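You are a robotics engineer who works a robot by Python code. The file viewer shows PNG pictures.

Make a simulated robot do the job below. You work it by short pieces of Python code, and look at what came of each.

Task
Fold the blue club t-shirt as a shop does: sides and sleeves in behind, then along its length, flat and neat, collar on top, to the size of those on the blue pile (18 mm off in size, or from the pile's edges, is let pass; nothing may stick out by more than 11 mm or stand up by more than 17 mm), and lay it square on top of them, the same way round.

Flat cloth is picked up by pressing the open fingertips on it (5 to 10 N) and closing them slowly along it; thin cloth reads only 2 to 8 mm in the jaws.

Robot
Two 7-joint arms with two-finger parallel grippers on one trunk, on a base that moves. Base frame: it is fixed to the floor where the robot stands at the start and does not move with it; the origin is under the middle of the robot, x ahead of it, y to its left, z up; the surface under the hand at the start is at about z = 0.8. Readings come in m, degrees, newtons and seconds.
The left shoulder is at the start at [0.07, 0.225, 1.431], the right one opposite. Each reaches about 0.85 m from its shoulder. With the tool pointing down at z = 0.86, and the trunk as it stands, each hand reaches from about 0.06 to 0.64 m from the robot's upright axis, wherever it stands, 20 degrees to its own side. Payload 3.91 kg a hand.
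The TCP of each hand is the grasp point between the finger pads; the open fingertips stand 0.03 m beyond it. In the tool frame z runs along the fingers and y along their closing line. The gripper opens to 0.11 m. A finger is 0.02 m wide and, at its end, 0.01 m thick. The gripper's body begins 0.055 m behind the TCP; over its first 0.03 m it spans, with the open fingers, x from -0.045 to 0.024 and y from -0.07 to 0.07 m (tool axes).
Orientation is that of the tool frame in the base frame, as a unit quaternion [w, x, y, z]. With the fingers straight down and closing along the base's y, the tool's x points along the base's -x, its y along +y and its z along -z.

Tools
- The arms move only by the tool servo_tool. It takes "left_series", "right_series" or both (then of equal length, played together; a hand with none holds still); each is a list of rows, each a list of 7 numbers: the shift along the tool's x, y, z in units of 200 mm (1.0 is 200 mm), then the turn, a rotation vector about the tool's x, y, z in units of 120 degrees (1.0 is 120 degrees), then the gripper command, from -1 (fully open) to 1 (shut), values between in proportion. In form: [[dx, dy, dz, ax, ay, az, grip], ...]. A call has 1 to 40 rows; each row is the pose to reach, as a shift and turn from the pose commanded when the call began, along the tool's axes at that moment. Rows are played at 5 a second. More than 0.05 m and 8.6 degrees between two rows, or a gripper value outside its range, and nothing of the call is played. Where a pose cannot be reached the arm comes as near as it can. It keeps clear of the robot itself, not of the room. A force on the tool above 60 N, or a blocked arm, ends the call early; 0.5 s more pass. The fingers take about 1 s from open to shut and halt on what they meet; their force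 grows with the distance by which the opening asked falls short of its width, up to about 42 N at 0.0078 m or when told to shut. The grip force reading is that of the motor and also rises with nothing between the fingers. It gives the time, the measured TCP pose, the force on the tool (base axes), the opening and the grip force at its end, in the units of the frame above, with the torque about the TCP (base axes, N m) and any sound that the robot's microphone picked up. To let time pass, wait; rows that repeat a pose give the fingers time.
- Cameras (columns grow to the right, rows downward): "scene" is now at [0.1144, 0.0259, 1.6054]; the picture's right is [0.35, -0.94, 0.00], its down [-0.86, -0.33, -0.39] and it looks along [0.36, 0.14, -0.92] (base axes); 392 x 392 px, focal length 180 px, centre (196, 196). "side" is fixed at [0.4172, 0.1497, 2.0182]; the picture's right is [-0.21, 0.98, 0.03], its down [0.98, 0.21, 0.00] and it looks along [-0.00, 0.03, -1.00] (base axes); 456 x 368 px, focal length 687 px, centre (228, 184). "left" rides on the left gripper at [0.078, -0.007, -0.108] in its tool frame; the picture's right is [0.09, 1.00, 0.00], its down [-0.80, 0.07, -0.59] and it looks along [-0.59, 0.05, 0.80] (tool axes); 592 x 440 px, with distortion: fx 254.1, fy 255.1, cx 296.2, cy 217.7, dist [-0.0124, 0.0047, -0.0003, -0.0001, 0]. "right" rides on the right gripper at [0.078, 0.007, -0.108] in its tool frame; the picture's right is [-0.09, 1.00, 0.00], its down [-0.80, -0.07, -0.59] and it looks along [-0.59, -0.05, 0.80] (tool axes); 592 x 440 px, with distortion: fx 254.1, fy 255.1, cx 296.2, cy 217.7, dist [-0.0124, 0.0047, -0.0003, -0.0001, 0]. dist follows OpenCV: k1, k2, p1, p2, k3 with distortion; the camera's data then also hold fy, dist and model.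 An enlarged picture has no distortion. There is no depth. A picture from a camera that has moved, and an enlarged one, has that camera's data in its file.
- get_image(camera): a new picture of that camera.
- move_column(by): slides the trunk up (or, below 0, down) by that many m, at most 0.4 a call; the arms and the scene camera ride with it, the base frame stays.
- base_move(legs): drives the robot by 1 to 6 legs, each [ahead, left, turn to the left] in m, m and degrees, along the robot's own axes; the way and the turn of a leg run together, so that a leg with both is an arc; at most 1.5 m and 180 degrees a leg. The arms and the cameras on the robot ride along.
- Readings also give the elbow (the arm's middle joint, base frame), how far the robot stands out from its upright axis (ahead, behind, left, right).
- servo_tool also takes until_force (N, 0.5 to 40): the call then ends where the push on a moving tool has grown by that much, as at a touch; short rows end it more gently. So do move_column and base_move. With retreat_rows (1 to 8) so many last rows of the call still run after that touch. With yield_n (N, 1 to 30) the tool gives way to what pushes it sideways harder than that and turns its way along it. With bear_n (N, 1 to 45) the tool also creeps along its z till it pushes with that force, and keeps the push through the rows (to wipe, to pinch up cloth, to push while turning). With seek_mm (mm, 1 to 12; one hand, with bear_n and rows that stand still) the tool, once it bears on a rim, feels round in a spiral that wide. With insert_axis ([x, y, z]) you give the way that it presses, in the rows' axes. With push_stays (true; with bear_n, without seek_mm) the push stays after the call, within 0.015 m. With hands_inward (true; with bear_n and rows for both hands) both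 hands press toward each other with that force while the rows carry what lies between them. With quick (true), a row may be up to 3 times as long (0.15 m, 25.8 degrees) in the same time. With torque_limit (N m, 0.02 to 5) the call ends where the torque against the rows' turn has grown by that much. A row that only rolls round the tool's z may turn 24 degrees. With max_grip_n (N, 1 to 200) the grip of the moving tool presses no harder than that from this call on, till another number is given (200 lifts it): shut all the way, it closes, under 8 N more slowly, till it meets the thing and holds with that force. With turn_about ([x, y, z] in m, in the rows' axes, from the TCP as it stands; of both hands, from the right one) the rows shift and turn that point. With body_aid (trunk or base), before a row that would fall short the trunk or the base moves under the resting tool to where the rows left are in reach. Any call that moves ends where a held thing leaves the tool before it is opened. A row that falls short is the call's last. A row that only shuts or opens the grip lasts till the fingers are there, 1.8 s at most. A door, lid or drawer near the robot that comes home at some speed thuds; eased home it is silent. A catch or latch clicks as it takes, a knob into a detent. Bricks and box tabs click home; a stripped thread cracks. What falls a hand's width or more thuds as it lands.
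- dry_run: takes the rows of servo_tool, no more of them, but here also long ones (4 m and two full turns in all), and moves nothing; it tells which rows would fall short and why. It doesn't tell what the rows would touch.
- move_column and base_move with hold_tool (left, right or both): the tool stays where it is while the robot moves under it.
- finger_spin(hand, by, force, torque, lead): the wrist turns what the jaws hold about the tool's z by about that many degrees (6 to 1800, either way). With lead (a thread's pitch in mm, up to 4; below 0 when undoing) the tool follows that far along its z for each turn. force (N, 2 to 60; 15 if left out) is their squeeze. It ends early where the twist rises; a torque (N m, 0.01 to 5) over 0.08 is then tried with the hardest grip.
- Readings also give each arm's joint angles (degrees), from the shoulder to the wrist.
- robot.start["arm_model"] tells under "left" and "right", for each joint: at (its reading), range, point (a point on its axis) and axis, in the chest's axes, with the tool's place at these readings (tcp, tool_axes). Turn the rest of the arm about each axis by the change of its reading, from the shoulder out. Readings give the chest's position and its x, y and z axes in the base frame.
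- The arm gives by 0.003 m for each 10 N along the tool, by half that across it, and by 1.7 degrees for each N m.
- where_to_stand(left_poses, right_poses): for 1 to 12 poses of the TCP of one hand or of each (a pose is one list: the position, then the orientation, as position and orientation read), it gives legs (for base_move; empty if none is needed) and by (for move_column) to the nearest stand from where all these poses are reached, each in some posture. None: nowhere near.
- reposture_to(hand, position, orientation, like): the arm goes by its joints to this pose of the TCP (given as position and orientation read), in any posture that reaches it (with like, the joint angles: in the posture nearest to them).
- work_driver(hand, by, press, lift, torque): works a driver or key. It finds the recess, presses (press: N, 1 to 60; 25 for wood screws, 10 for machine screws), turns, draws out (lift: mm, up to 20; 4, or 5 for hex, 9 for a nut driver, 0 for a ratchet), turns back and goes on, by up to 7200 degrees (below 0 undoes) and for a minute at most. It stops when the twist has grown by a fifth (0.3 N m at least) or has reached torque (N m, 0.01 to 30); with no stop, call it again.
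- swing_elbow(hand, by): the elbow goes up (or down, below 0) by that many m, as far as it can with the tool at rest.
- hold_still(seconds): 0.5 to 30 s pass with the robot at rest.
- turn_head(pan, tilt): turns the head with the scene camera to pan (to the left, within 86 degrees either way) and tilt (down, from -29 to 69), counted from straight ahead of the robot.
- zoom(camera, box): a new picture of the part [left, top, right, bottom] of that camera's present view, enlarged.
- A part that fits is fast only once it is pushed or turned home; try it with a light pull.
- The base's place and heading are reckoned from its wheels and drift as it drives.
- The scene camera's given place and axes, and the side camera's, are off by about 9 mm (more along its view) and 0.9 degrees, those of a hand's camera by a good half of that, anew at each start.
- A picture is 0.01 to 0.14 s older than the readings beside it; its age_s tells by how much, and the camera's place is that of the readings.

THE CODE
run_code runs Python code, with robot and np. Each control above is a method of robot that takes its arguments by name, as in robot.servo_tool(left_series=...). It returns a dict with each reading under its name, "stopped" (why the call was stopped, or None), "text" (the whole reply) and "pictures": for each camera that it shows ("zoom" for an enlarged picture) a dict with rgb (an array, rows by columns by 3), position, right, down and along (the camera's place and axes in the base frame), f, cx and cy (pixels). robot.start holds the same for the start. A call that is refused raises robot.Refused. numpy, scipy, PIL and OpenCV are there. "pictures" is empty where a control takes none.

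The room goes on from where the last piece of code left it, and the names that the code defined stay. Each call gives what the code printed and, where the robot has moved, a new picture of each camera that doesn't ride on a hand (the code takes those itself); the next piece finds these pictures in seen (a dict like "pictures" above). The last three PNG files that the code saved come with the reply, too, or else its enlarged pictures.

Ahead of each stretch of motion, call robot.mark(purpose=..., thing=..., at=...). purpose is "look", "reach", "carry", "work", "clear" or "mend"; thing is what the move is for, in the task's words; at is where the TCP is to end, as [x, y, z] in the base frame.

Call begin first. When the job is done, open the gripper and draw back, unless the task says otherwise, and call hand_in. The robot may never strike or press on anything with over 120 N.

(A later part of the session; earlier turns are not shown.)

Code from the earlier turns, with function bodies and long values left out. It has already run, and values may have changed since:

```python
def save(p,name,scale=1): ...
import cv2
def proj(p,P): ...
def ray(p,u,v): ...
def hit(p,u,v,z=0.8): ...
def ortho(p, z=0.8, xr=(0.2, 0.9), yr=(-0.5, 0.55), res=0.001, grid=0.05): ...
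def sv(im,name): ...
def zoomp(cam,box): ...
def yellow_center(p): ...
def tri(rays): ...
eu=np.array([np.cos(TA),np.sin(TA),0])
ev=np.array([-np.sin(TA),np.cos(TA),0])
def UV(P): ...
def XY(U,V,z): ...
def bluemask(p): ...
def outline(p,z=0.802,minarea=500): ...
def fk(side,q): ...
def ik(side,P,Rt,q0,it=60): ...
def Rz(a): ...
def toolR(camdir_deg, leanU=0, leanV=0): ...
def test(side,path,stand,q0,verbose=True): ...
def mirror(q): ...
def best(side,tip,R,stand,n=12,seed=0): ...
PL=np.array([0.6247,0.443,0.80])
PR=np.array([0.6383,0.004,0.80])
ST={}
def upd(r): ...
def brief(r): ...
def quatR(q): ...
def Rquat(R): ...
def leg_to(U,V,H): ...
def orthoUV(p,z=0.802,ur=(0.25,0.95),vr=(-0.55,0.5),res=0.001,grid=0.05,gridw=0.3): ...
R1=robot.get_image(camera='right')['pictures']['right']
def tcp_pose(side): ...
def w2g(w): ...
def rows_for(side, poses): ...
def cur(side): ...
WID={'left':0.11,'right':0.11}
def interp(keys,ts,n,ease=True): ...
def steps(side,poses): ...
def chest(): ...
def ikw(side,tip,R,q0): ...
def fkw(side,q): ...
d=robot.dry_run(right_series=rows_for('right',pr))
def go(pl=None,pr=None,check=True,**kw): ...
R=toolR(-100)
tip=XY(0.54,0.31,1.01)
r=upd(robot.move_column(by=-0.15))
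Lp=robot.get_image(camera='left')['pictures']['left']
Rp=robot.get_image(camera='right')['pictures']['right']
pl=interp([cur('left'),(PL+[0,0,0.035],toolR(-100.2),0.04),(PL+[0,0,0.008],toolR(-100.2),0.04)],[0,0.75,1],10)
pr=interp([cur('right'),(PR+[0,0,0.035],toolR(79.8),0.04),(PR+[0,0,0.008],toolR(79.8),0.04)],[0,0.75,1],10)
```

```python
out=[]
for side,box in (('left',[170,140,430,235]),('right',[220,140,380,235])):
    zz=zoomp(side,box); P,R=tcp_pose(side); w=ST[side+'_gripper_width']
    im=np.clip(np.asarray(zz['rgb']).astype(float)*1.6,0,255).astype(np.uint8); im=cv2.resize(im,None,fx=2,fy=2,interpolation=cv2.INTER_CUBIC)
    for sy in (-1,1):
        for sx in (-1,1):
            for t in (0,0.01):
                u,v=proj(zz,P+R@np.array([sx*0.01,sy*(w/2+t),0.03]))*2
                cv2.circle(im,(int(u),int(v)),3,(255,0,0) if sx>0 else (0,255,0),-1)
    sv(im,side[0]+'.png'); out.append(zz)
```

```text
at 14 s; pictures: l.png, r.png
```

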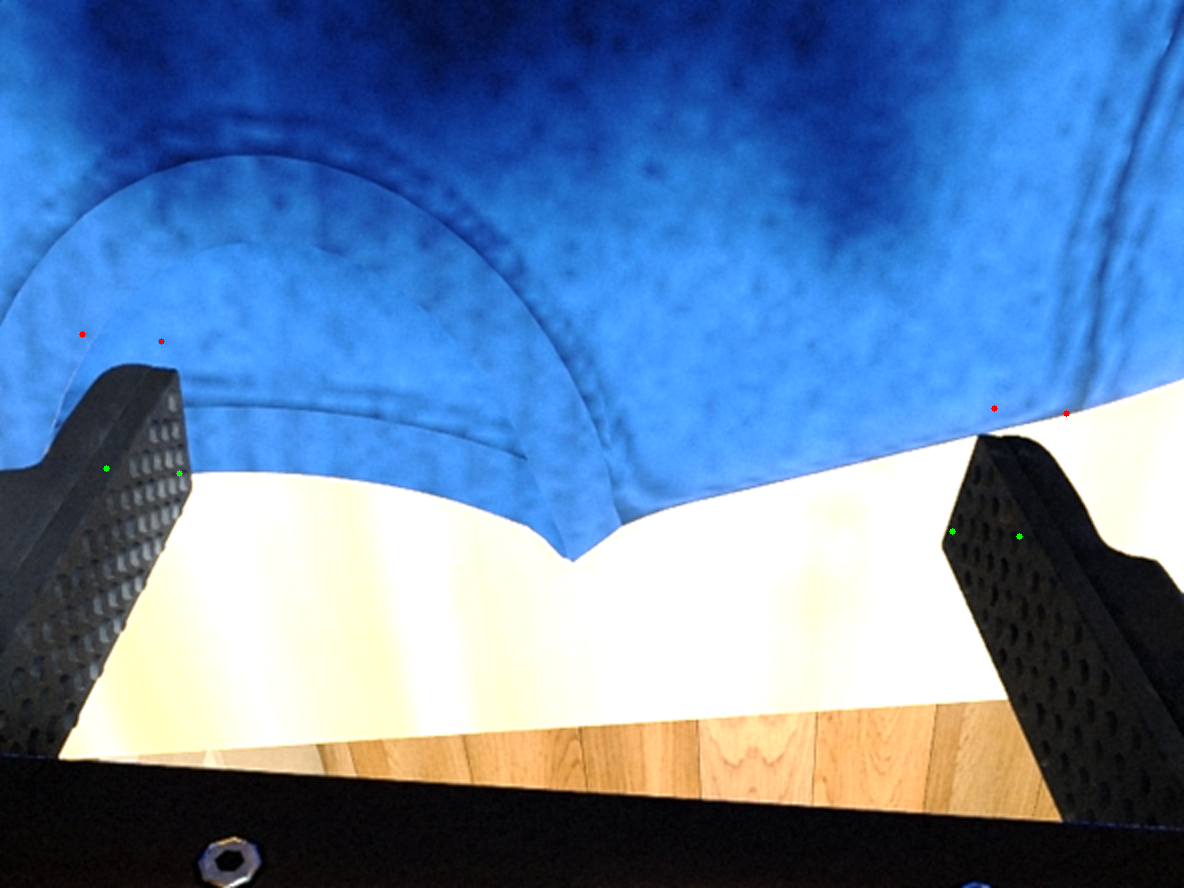

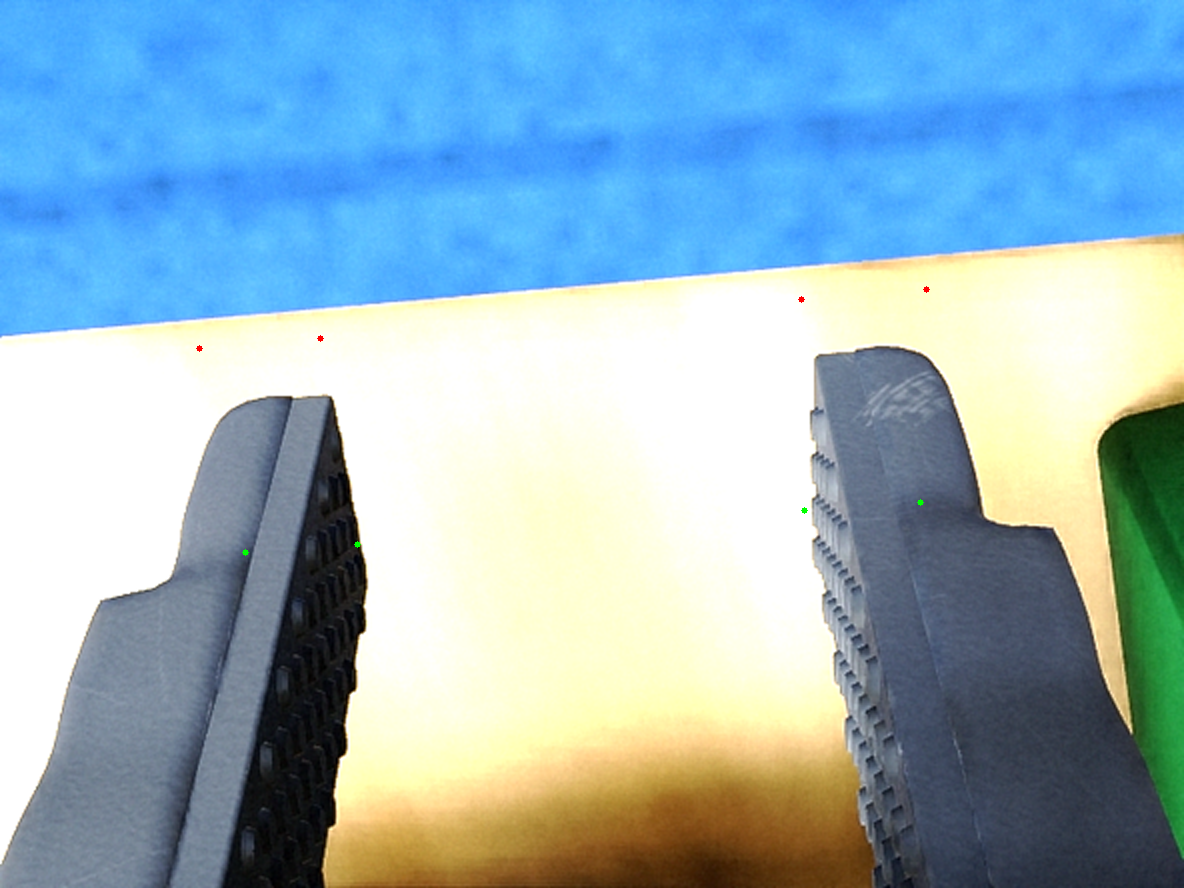

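```python
PL=np.array([0.6155,0.436,0.80]); PR=np.array([0.6380,-0.002,0.80])
RL=toolR(-99.5); RR=toolR(80.5)
pl=interp([cur('left'),(PL+[0,0,0.03],RL,0.04),(PL+[0,0,0.008],RL,0.04)],[0,0.75,1],10)
pr=interp([cur('right'),(PR+[0,0,0.03],RR,0.04),(PR+[0,0,0.008],RR,0.04)],[0,0.75,1],10)
robot.mark(purpose='reach',thing='blue club t-shirt',at=list(PL+[0,0,0.03]))
r=go(pl,pr)
def still(ws): return [[0,0,0,0,0,0,w2g(w)] for w in ws]
r=upd(robot.servo_tool(left_series=still([0.04]*7),right_series=still([0.04]*7),bear_n=7)); print(r['text'])
def hands(scale=1):
    Lp=robot.get_image(camera='left')['pictures']['left']; Rp=robot.get_image(camera='right')['pictures']['right']
    save(Lp,'l.png',scale); save(Rp,'r.png',scale); return Lp,Rp
Lp,Rp=hands()
```

```text
t 17.4 stopped None
l tipUV [0.6933 0.2982 0.8069] F [0.1, -1.0, -0.5] w 0.0394 gf 0.1 q [43.4, -4.7, -3.1, 42.1, 16.6, -85.2, 69.4]
r tipUV [ 0.6241 -0.134   0.8071] F [0.1, -0.5, 0.4] w 0.0391 gf 0.0 q [26.8, 0.7, -4.1, 67.6, 32.8, -95.0, 70.6]
base [0.0283, 0.1161, 12.5] chest [0.0273, 0.117, 1.2807]
time_s: 19.0
left_position: [0.6155, 0.4366, 0.8321]
left_orientation: [0.0, 0.724, -0.69, 0.0]
left_ft_force: [-1.4, -0.7, 8.0]
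left_mean force: [-1.57, -1.14, 5.07]
left_moment: [-0.03, -0.03, 0.25]
left_gripper_width: 0.0398
left_grasp_force: 0.1
left_joint angles: [44.2, -4.9, -2.6, 39.9, 16.2, -83.8, 69.5]
left_elbow: [0.264, 0.373, 1.08]
right_position: [0.6383, -0.0004, 0.8324]
right_orientation: [-0.002, 0.692, 0.722, 0.001]
right_ft_force: [-1.5, 0.0, 7.8]
right_mean force: [0.0, 0.18, 4.44]
right_moment: [-0.04, 0.29, -0.03]
right_gripper_width: 0.0391
right_grasp_force: 0.0
right_joint angles: [27.1, 0.2, -3.5, 66.2, 32.5, -93.8, 70.5]
right_elbow: [0.289, -0.056, 1.023]
left joints allow a turn about the tool's z of: [310.0, -140.0]
right joints allow a turn about the tool's z of: [160.0, -360.0]
trunk travel left (down, up): [-0.776, 0.164]
robot x, y, heading: [0.0283, 0.1161, 12.5]
stands out: [0.71, 0.26, 0.28, 0.3]
chest position: [0.0249, 0.1168, 1.2807]
chest axes: [[0.9767, 0.2145, -0.0029], [-0.2145, 0.9767, 0.0], [0.0028, 0.0007, 1.0]]
head pan, tilt: [20.7, 67.0]
at 19 s; pictures: scene, side, l.png, r.png
```

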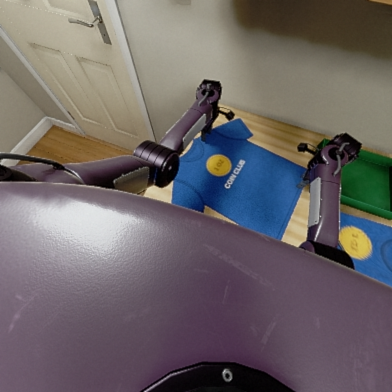

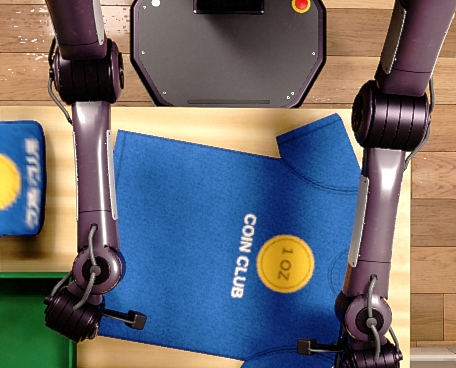

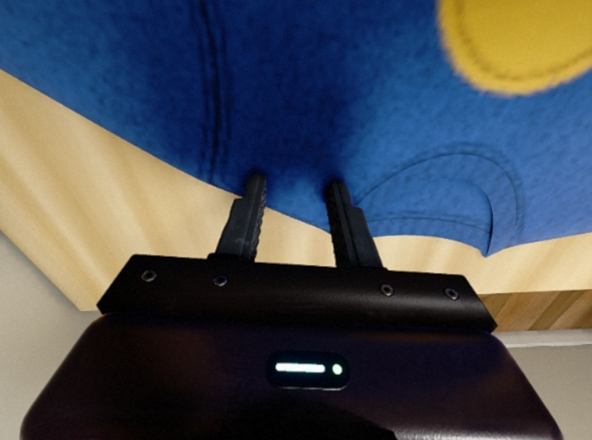

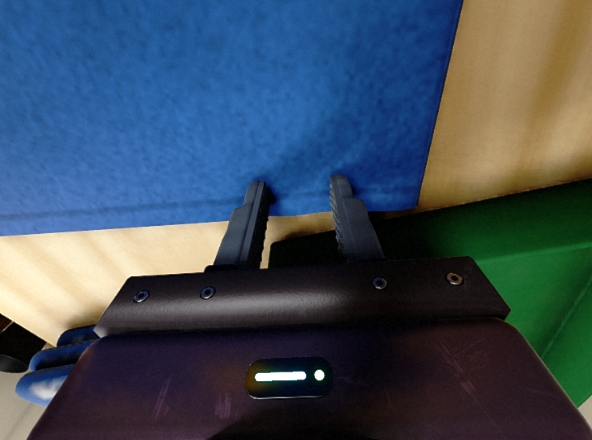

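```python
robot.mark(purpose='work',thing='blue club t-shirt',at=list(PL+[0,0,0.03]))
ws=[0.035,0.03,0.025,0.02,0.015,0.01,0.005,0,0]
r=upd(robot.servo_tool(left_series=still(ws),right_series=still(ws),bear_n=7)); brief(r); WID.update(left=0,right=0)
Lp,Rp=hands(1.5)
```

```text
t 27.4 stopped None
l tipUV [0.6939 0.2982 0.8022] F [-4.1, -0.4, 7.1] w 0.0031 gf 41.6 q [44.0, -4.9, -2.7, 40.2, 16.3, -83.5, 69.3]
r tipUV [ 0.6248 -0.1332  0.8025] F [-1.0, 0.8, 6.7] w 0.0058 gf 4.4 q [27.2, 0.2, -3.6, 66.0, 32.5, -93.7, 70.5]
base [0.0283, 0.1161, 12.5] chest [0.0248, 0.1168, 1.2807]
at 27 s; pictures: scene, side, l.png, r.png
```

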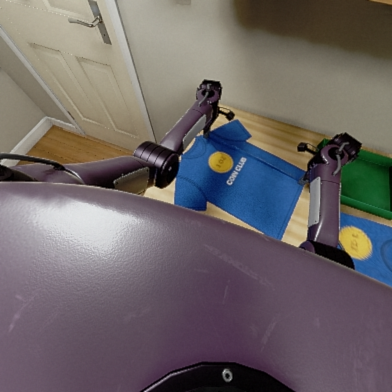

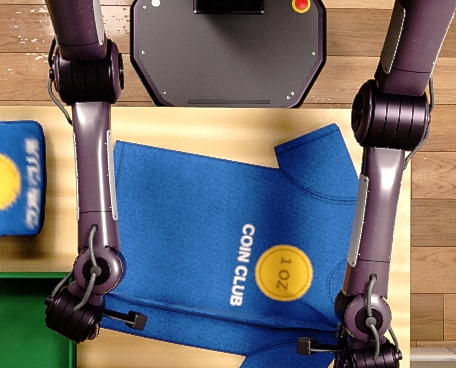

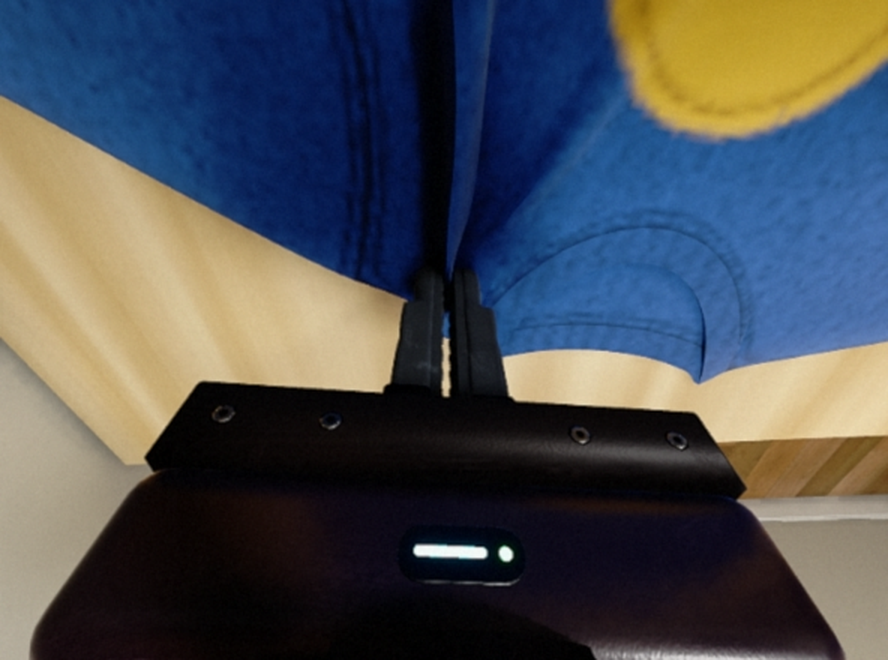

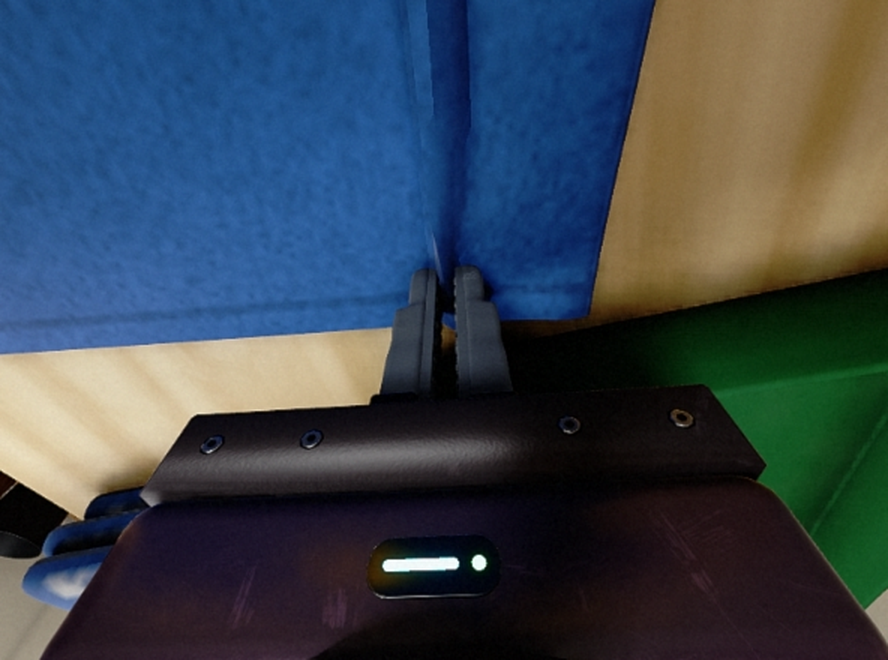

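```python
cl,cr=cur('left'),cur('right'); mid0=(UV(cl[0])+UV(cr[0]))/2; dvec=UV(cl[0])-UV(cr[0]); D=np.hypot(*dvec[:2]); a0=np.degrees(np.arctan2(-dvec[0],dvec[1])); print(mid0,D,a0)
def pair(U,V,z,ang,lean,w=0,D_=None,camL=-90,camR=90):
    D_=D if D_ is None else D_
    d=np.array([-np.sin(np.radians(ang)),np.cos(np.radians(ang))])*D_/2
    return ((XY(U+d[0],V+d[1],z),Rz(ang)@toolR(camL,lean),w),(XY(U-d[0],V-d[1],z),Rz(ang)@toolR(camR,lean),w))
keys=[(cl,cr),pair(mid0[0]+0.003,mid0[1],0.83,a0,5),pair(0.675,0.095,0.91,a0*0.7,27),pair(0.70,0.115,1.0,a0*0.3,50),pair(0.72,0.127,1.10,0,72),pair(0.735,0.127,1.197,0,88)]
ts=[0,0.08,0.28,0.5,0.75,1]
pl=interp([k[0] for k in keys],ts,24); pr=interp([k[1] for k in keys],ts,24)
print(steps('left',pl),steps('right',pr),[round(np.linalg.norm(a_[0]-b_[0]),4) for a_,b_ in zip(pl,pr)])
robot.mark(purpose='work',thing='blue club t-shirt',at=list(pl[-1][0]-0.03*pl[-1][1][:,2]))
r=go(pl,pr)
Lp,Rp=hands()
save(zoomp('scene',[120,0,392,272]),'a.png',2)
```

```text
[0.6593 0.0825 0.8024] 0.43697268226350533 -9.092268065448078
(np.float64(0.01870356730830988), np.float64(5.135069754108907)) (np.float64(0.019318953708589506), np.float64(5.135069754108907)) [np.float64(0.4369), np.float64(0.4369), np.float64(0.437), np.float64(0.437), np.float64(0.437), np.float64(0.437), np.float64(0.437), np.float64(0.437), np.float64(0.437), np.float64(0.437), np.float64(0.437), np.float64(0.437), np.float64(0.4369), np.float64(0.4368), np.float64(0.4367), np.float64(0.4367), np.float64(0.4369), np.float64(0.4372), np.float64(0.4374), np.float64(0.4375), np.float64(0.4374), np.float64(0.4373), np.float64(0.4371), np.float64(0.437)]
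t 33.7 stopped None
l tipUV [0.7367 0.3461 1.1929] F [-2.4, -2.6, -1.1] w 0.0031 gf 42.2 q [16.3, 0.5, 1.5, 111.9, -2.3, -40.5, 91.6]
r tipUV [ 0.7337 -0.0907  1.1927] F [-1.8, -2.7, 2.9] w 0.0034 gf 42.0 q [15.0, -6.6, -1.1, 112.9, 4.2, -39.5, 81.1]
base [0.0283, 0.1161, 12.5] chest [0.026, 0.1173, 1.2803]
at 36 s; pictures: scene, side, l.png, r.png, a.png
```

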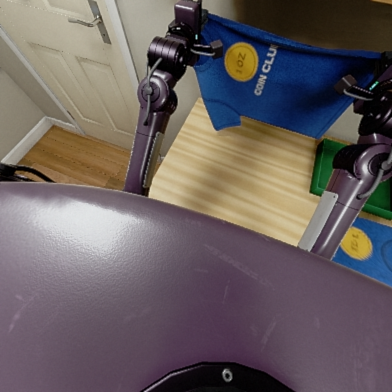

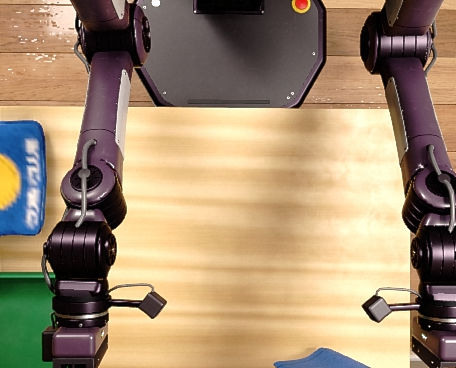

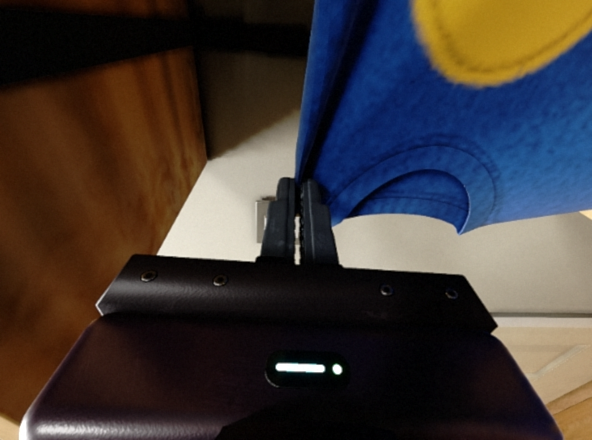

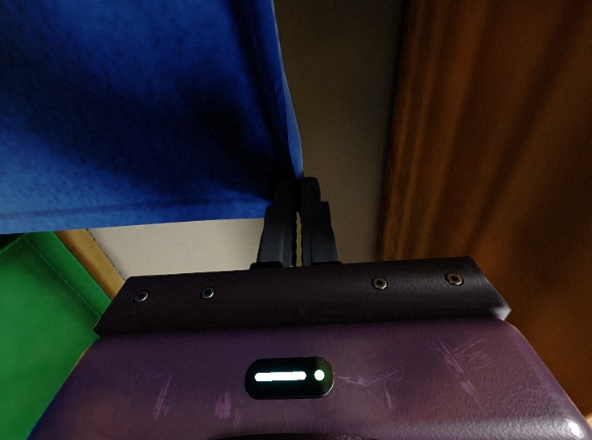

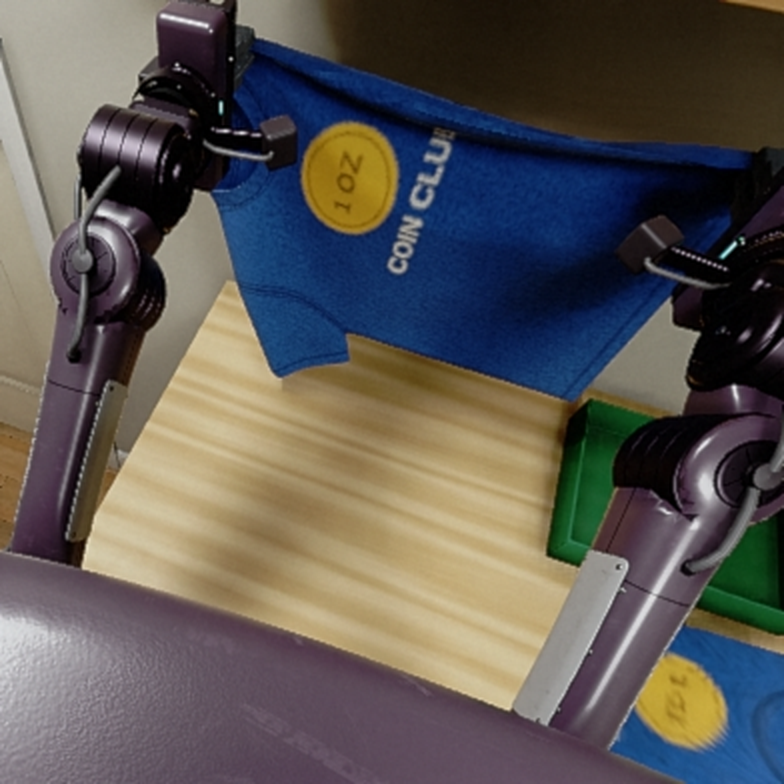

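```python
ZH=zoomp('scene',[190,100,270,160]); ZB=zoomp('side',[260,310,400,368])
save(ZH,'a.png',2); save(ZB,'b.png',2)
o,d=ray(seen['scene'],120+276/784*272,376/784*272)
for U_ in (0.70,0.72,0.74,0.76): print(UV(o+d*(U_-o@eu)/(d@eu)))
o,d=ray(seen['side'],322,348)
for z_ in (0.8,0.82,0.85,0.9): print(UV(o+d*(z_-o[2])/d[2]))
cl,cr=cur('left'),cur('right')
for endlean in (40,32):
    keys=[(cl,cr),pair(0.728,0.127,1.175,0,86),pair(0.69,0.127,1.15,0,82),pair(0.63,0.127,1.095,0,72),pair(0.55,0.127,1.017,0,58),pair(0.455,0.127,0.922,0,endlean+5),pair(0.39,0.127,0.853,0,endlean+1),pair(0.357,0.127,0.817,0,endlean)]
    ts=[0,0.05,0.13,0.27,0.47,0.72,0.90,1]
    pl=interp([k[0] for k in keys],ts,30); pr=interp([k[1] for k in keys],ts,30)
    print(steps('left',pl)); print(robot.dry_run(left_series=rows_for('left',pl),right_series=rows_for('right',pr))['text'])
```

```text
[0.7    0.2516 0.8649]
[0.72   0.2561 0.843 ]
[0.74   0.2605 0.8212]
[0.76   0.2649 0.7993]
[0.7355 0.2671 0.8   ]
[0.7306 0.2637 0.82  ]
[0.7233 0.2586 0.85  ]
[0.7112 0.2501 0.9   ]
(np.float64(0.022214070067190554), np.float64(2.649136577708013))
every row is in reach
(np.float64(0.022214070067190554), np.float64(3.115384615384629))
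every row is in reach
at 39 s; pictures: scene, side, a.png, b.png
```

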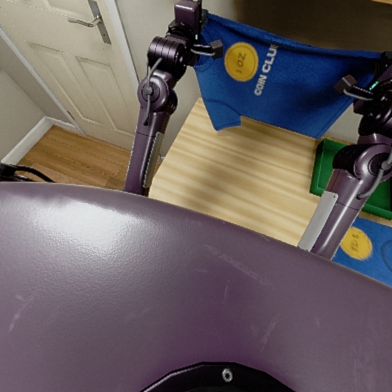

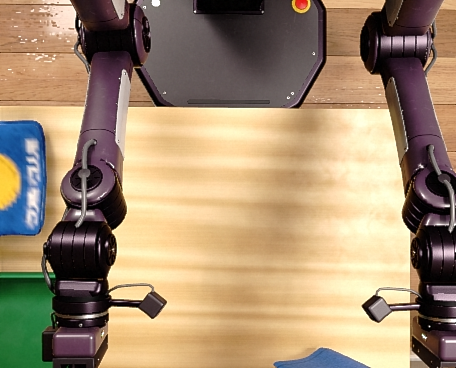

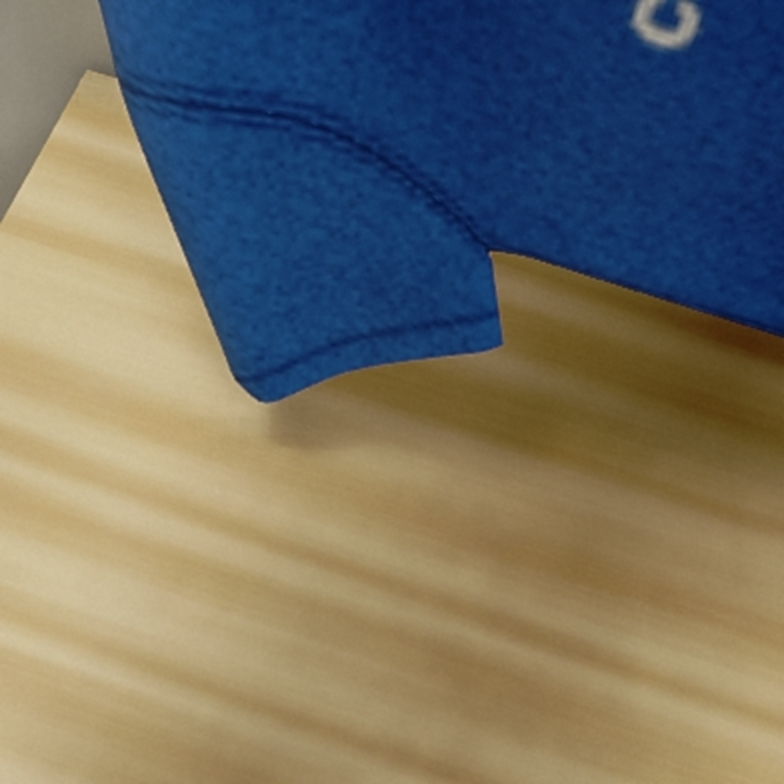

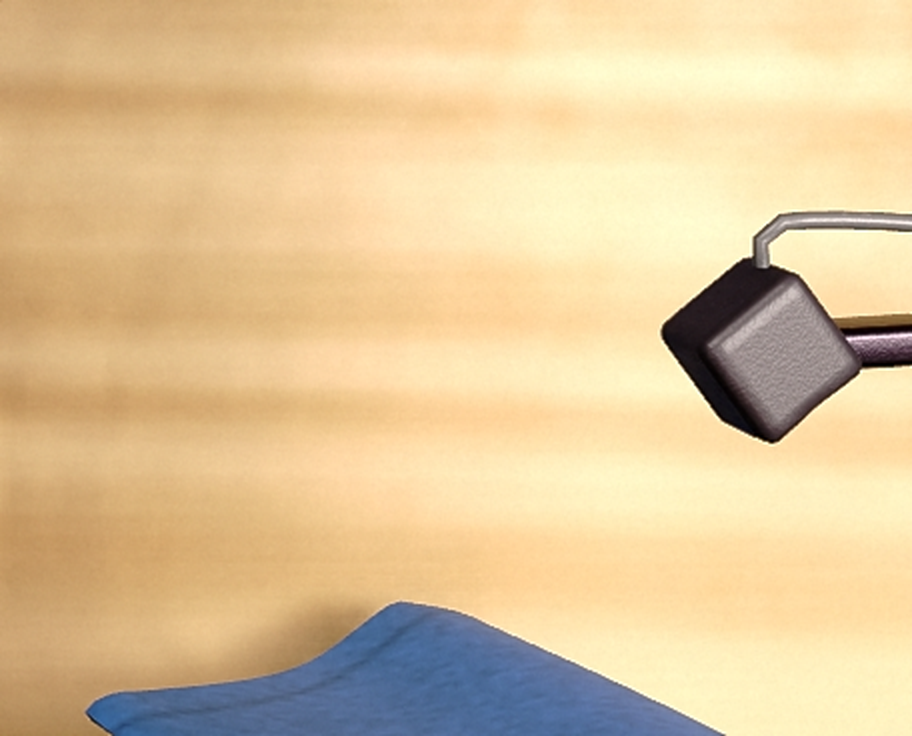

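```python
cl,cr=cur('left'),cur('right'); endlean=40
keys=[(cl,cr),pair(0.733,0.127,1.172,0,86),pair(0.69,0.127,1.158,0,82),pair(0.635,0.127,1.112,0,72),pair(0.55,0.127,1.025,0,58),pair(0.455,0.127,0.925,0,endlean+5),pair(0.39,0.127,0.854,0,endlean+1),pair(0.357,0.127,0.818,0,endlean)]
ts=[0,0.06,0.16,0.29,0.49,0.73,0.90,1]
pl=interp([k[0] for k in keys],ts,32); pr=interp([k[1] for k in keys],ts,32)
robot.mark(purpose='work',thing='blue club t-shirt',at=list(pl[-1][0]-0.03*pl[-1][1][:,2]))
r=go(pl,pr)
Lp,Rp=hands()
def top(name='a.png',z=0.803,ur=(0.26,0.80),vr=(-0.28,0.46),res=0.0007,box=[0,80,440,368]):
    p=zoomp('side',box); sv(orthoUV(p,z=z,ur=ur,vr=vr,res=res),name); return p
T1=top()
```

```text
t 46.5 stopped None
l tipUV [0.3584 0.3453 0.8168] F [-1.9, -0.9, 0.3] w 0.0031 gf 42.5 q [-56.5, -2.1, 3.6, 131.3, -4.8, -34.3, 90.7]
r tipUV [ 0.3581 -0.0912  0.8166] F [-1.0, -1.3, 1.8] w 0.0031 gf 42.0 q [-57.1, -1.4, -6.0, 131.3, 7.2, -33.7, 84.4]
base [0.0283, 0.1161, 12.5] chest [0.0213, 0.1161, 1.2805]
at 47 s; pictures: scene, side, l.png, r.png, a.png
```

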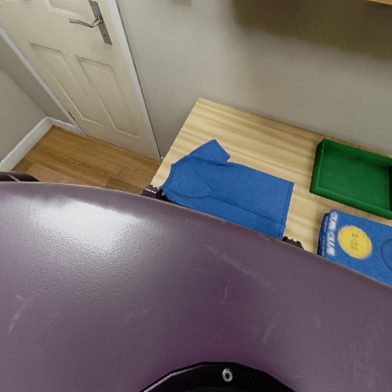

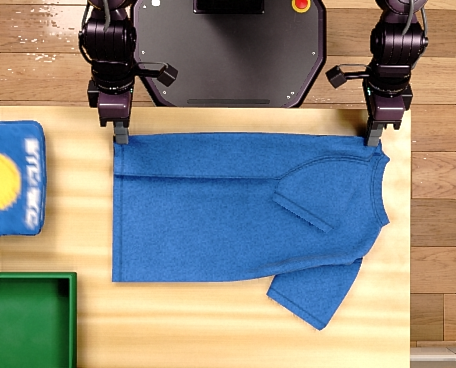

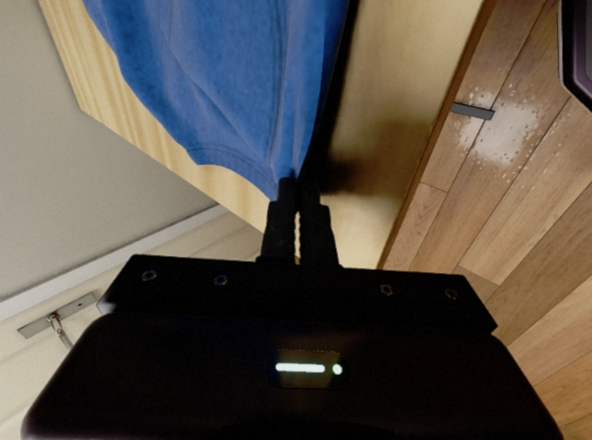

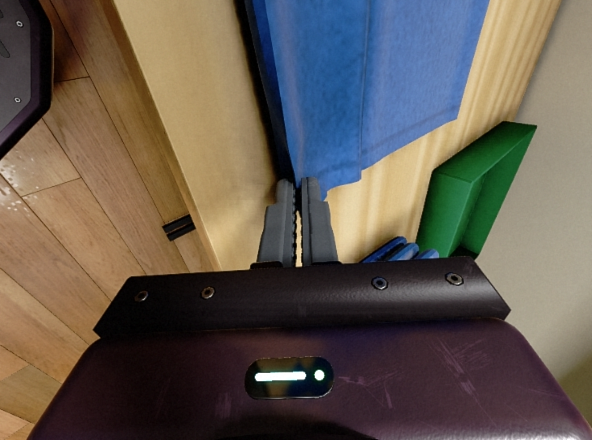

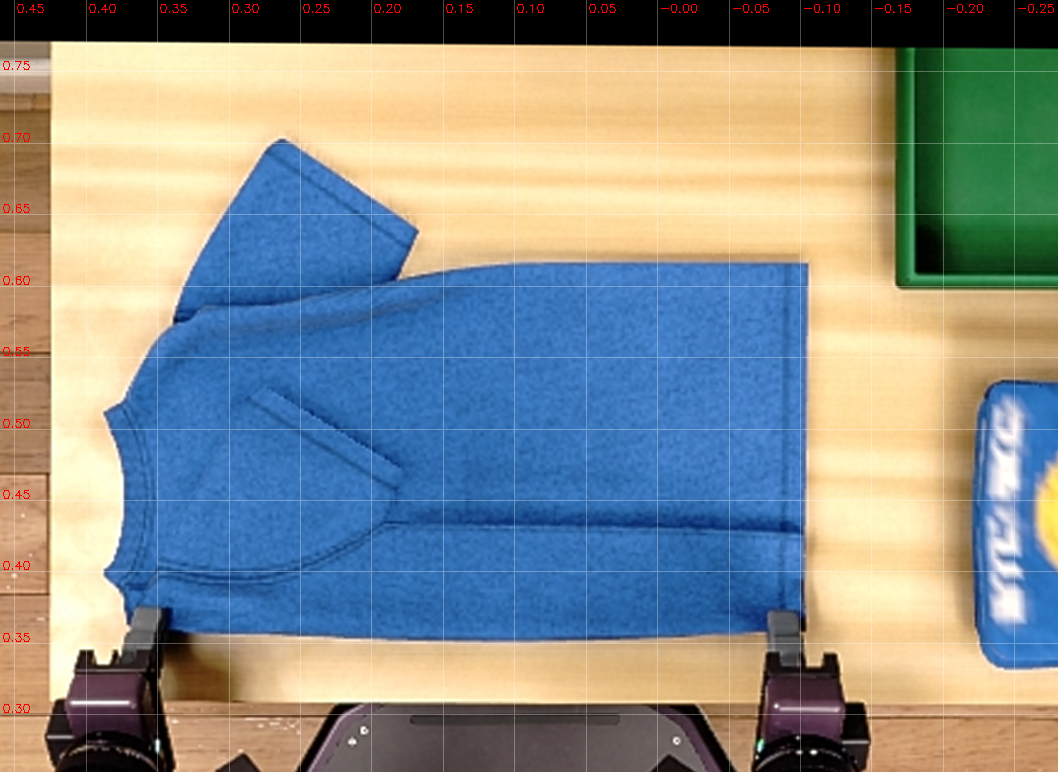

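```python
print('feet',UV(hit(Lp,492,116,0.03)),UV(hit(Lp,454,108,0.03)),UV(hit(Rp,165,232,0.03)),UV(hit(Rp,192,222,0.03)))
cl,cr=cur('left'),cur('right')
def rel(c,dU,dV,dz,w,R=None): return (c[0]+XY(dU,dV,dz),c[1] if R is None else R,w)
def relseq(c): return [rel(c,0,0,0.001,0.018),rel(c,-0.006,0,0.002,0.018),rel(c,-0.016,0,0.005,0.02),rel(c,-0.026,0,0.012,0.022),rel(c,-0.030,0,0.026,0.026),rel(c,-0.028,0,0.042,0.03)]
pl,pr=relseq(cl),relseq(cr)
print(robot.dry_run(left_series=rows_for('left',pl),right_series=rows_for('right',pr))['text'])
```

```text
feet [0.3211 0.4063 0.03  ] [0.4184 0.4073 0.03  ] [ 0.3288 -0.567   0.03  ] [ 0.4298 -0.5779  0.03  ]
every row is in reach
at 47 s; pictures: scene, side
```

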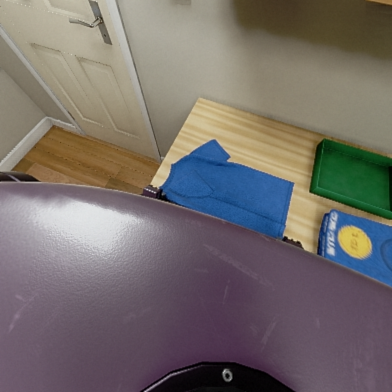

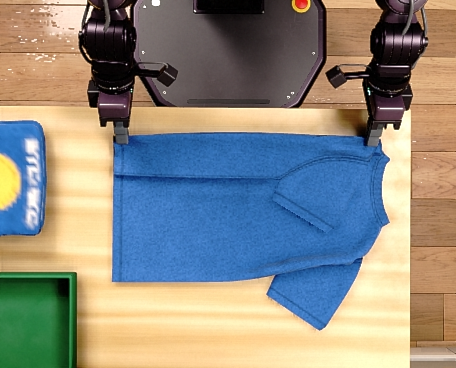

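```python
robot.mark(purpose='clear',thing='blue club t-shirt',at=list(pl[-1][0]-0.03*pl[-1][1][:,2]))
r=go(pl,pr)
Lp,Rp=hands()
T1=top()
```

```text
t 48.2 stopped None
l tipUV [0.3311 0.3448 0.8584] F [-3.4, -2.7, -2.0] w 0.0296 gf 0.0 q [-65.8, -2.4, 4.4, 140.6, -6.3, -34.6, 92.3]
r tipUV [ 0.3302 -0.0908  0.8588] F [-1.6, -1.9, 2.1] w 0.0303 gf 0.1 q [-66.4, 1.5, -8.5, 140.6, 10.5, -33.1, 83.6]
base [0.0283, 0.1161, 12.5] chest [0.021, 0.1157, 1.2813]
at 48 s; pictures: scene, side, l.png, r.png, a.png
```

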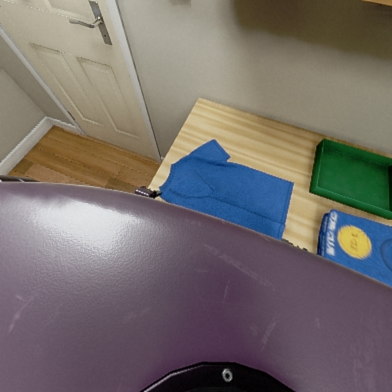

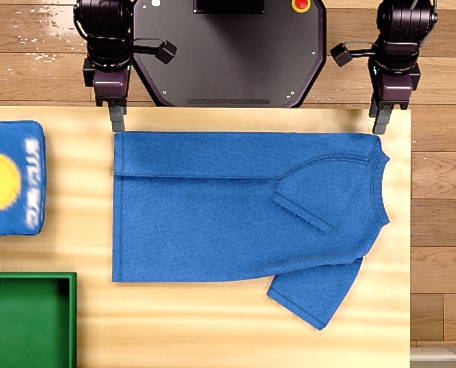

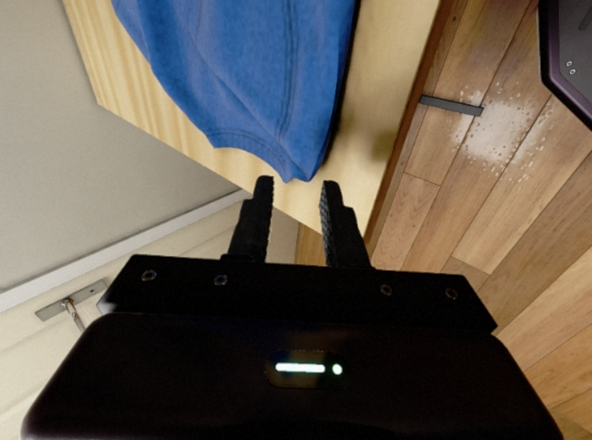

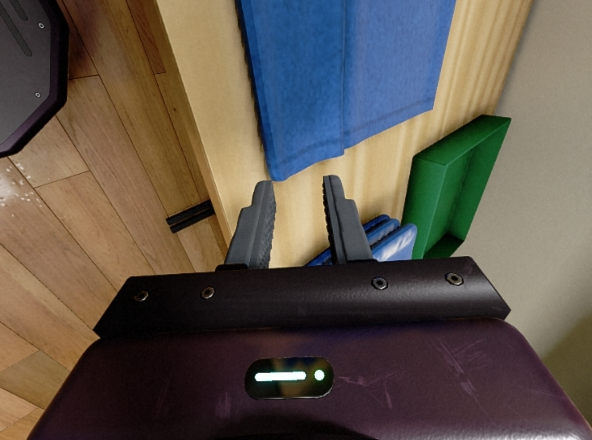

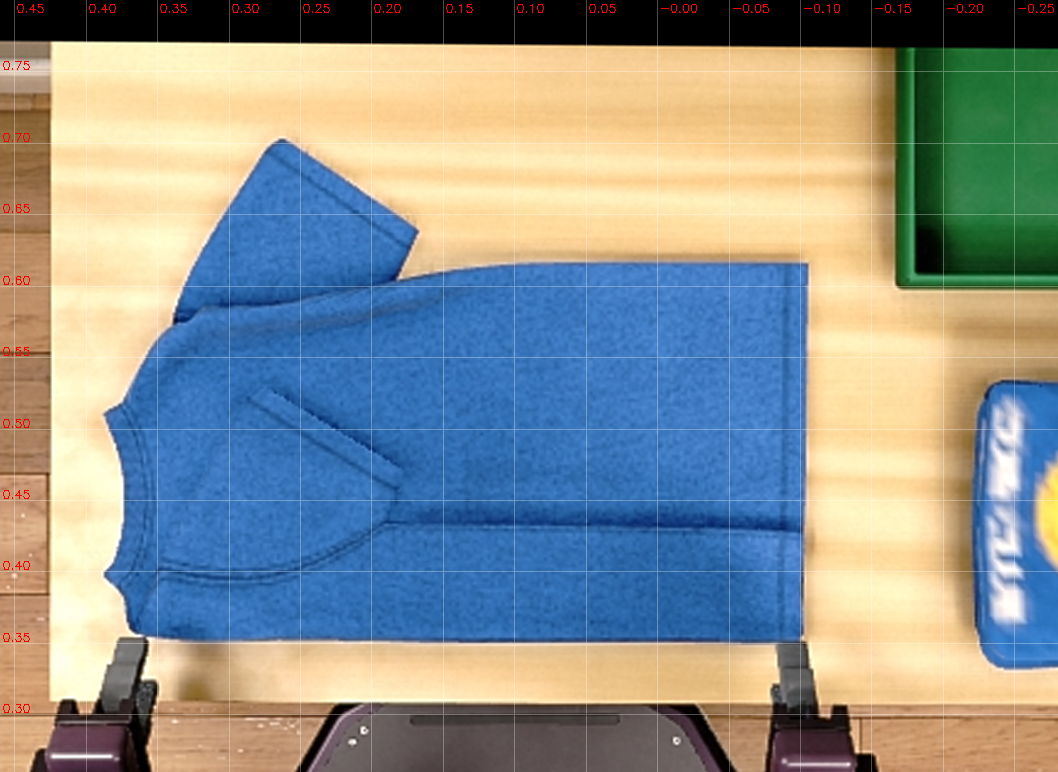

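```python
za=zoomp('right',[230,80,450,200]); zb=zoomp('left',[190,90,370,200]); zc=zoomp('scene',[150,130,300,250])
def gam(p,g=0.7): 
    q=dict(p); q['rgb']=(255*(np.asarray(p['rgb'])/255.)**g); return q
save(gam(za),'a.png',2); save(gam(zb),'b.png',2); save(gam(zc),'c.png',2)
```

```text
at 48 s; pictures: a.png, b.png, c.png
```

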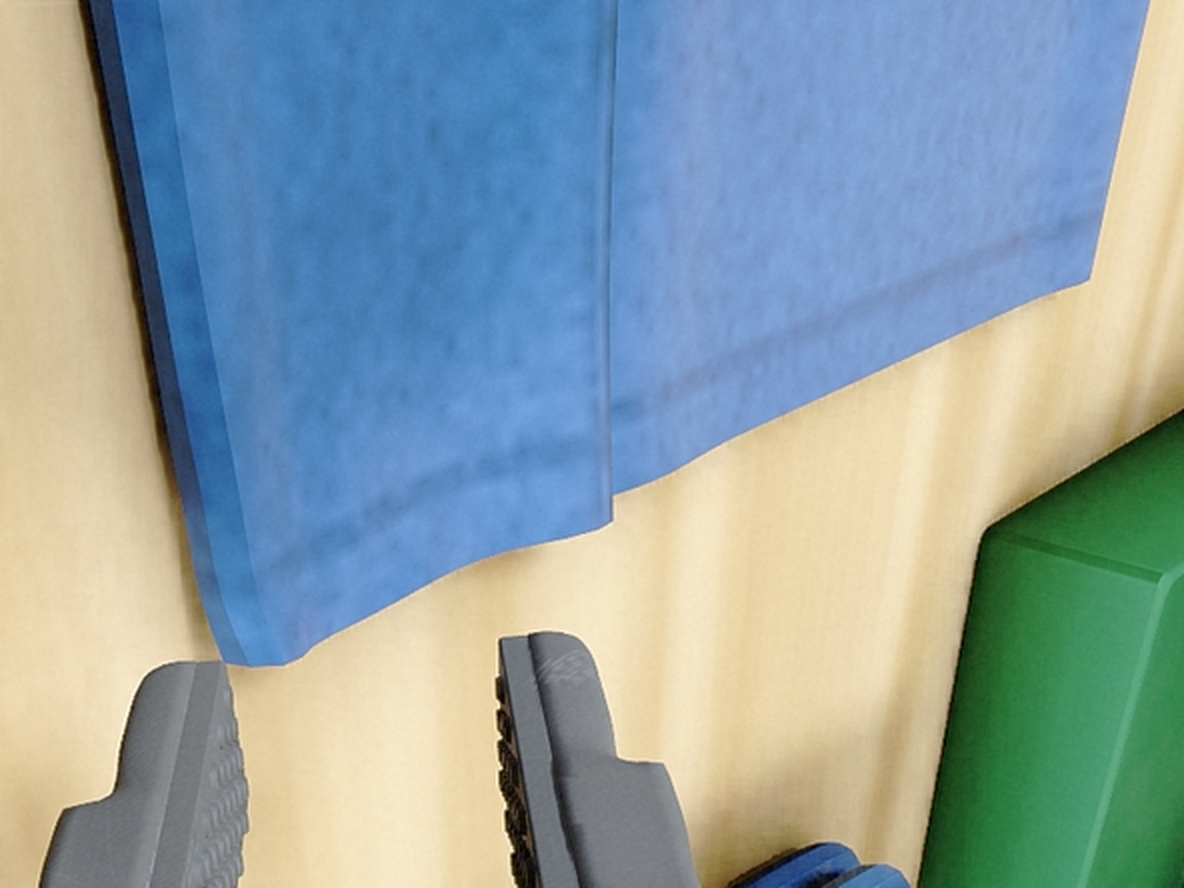

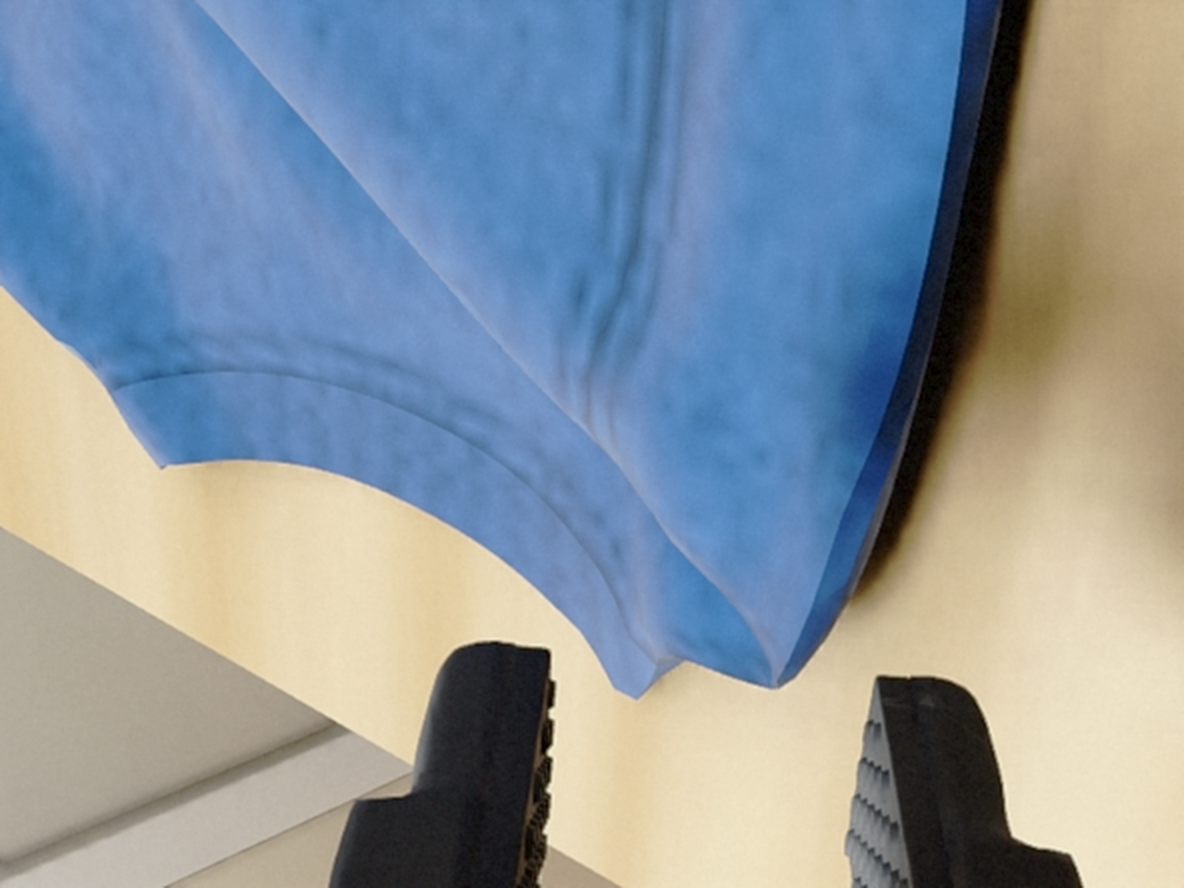

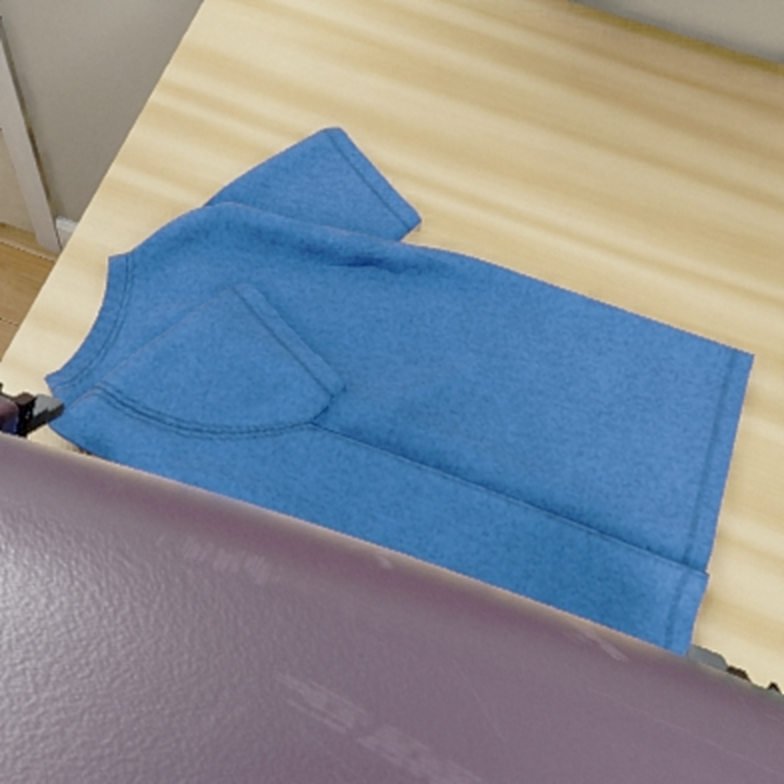

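```python
def onV(p,u,v,V):
    o,d=ray(p,u,v); return UV(o+d*(V-o@ev)/(d@ev))
for px in [(1090,280),(900,362),(740,437),(615,495)]: print(UV(hit(za,px[0]/2,px[1]/2,0.802)))
V0=UV(hit(za,740/2,437/2,0.802))[1]
for px in [(612,520),(500,555),(430,585),(350,628),(285,664),(245,666),(215,640)]: print(px,onV(za,px[0]/2,px[1]/2,V0))
for px in [(165,466),(400,495),(637,697),(685,660),(778,687)]: print(px,UV(hit(zb,px[0]/2,px[1]/2,0.802)),UV(hit(zb,px[0]/2,px[1]/2,0.812)))
Tz=zoomp('side',[240,190,400,340]); sv(orthoUV(gam(Tz),z=0.803,ur=(0.48,0.73),vr=(0.1,0.42),res=0.0003,grid=0.02),'a.png')
```

```text
[ 0.6275 -0.1202  0.802 ]
[ 0.5395 -0.1182  0.802 ]
[ 0.4807 -0.1181  0.802 ]
[ 0.4417 -0.1179  0.802 ]
(612, 520) [ 0.4326 -0.1181  0.8092]
(500, 555) [ 0.4086 -0.1181  0.8035]
(430, 585) [ 0.3921 -0.1181  0.8026]
(350, 628) [ 0.3722 -0.1181  0.8041]
(285, 664) [ 0.3571 -0.1181  0.8055]
(245, 666) [ 0.3524 -0.1181  0.8008]
(215, 640) [ 0.3546 -0.1181  0.7893]
(165, 466) [0.5    0.3868 0.802 ] [0.4849 0.3796 0.812 ]
(400, 495) [0.4371 0.3716 0.802 ] [0.4258 0.3653 0.812 ]
(637, 697) [0.386  0.3858 0.802 ] [0.3777 0.3787 0.812 ]
(685, 660) [0.3778 0.3764 0.802 ] [0.37   0.3699 0.812 ]
(778, 687) [0.3614 0.3739 0.802 ] [0.3546 0.3675 0.812 ]
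at 48 s; pictures: a.png
```

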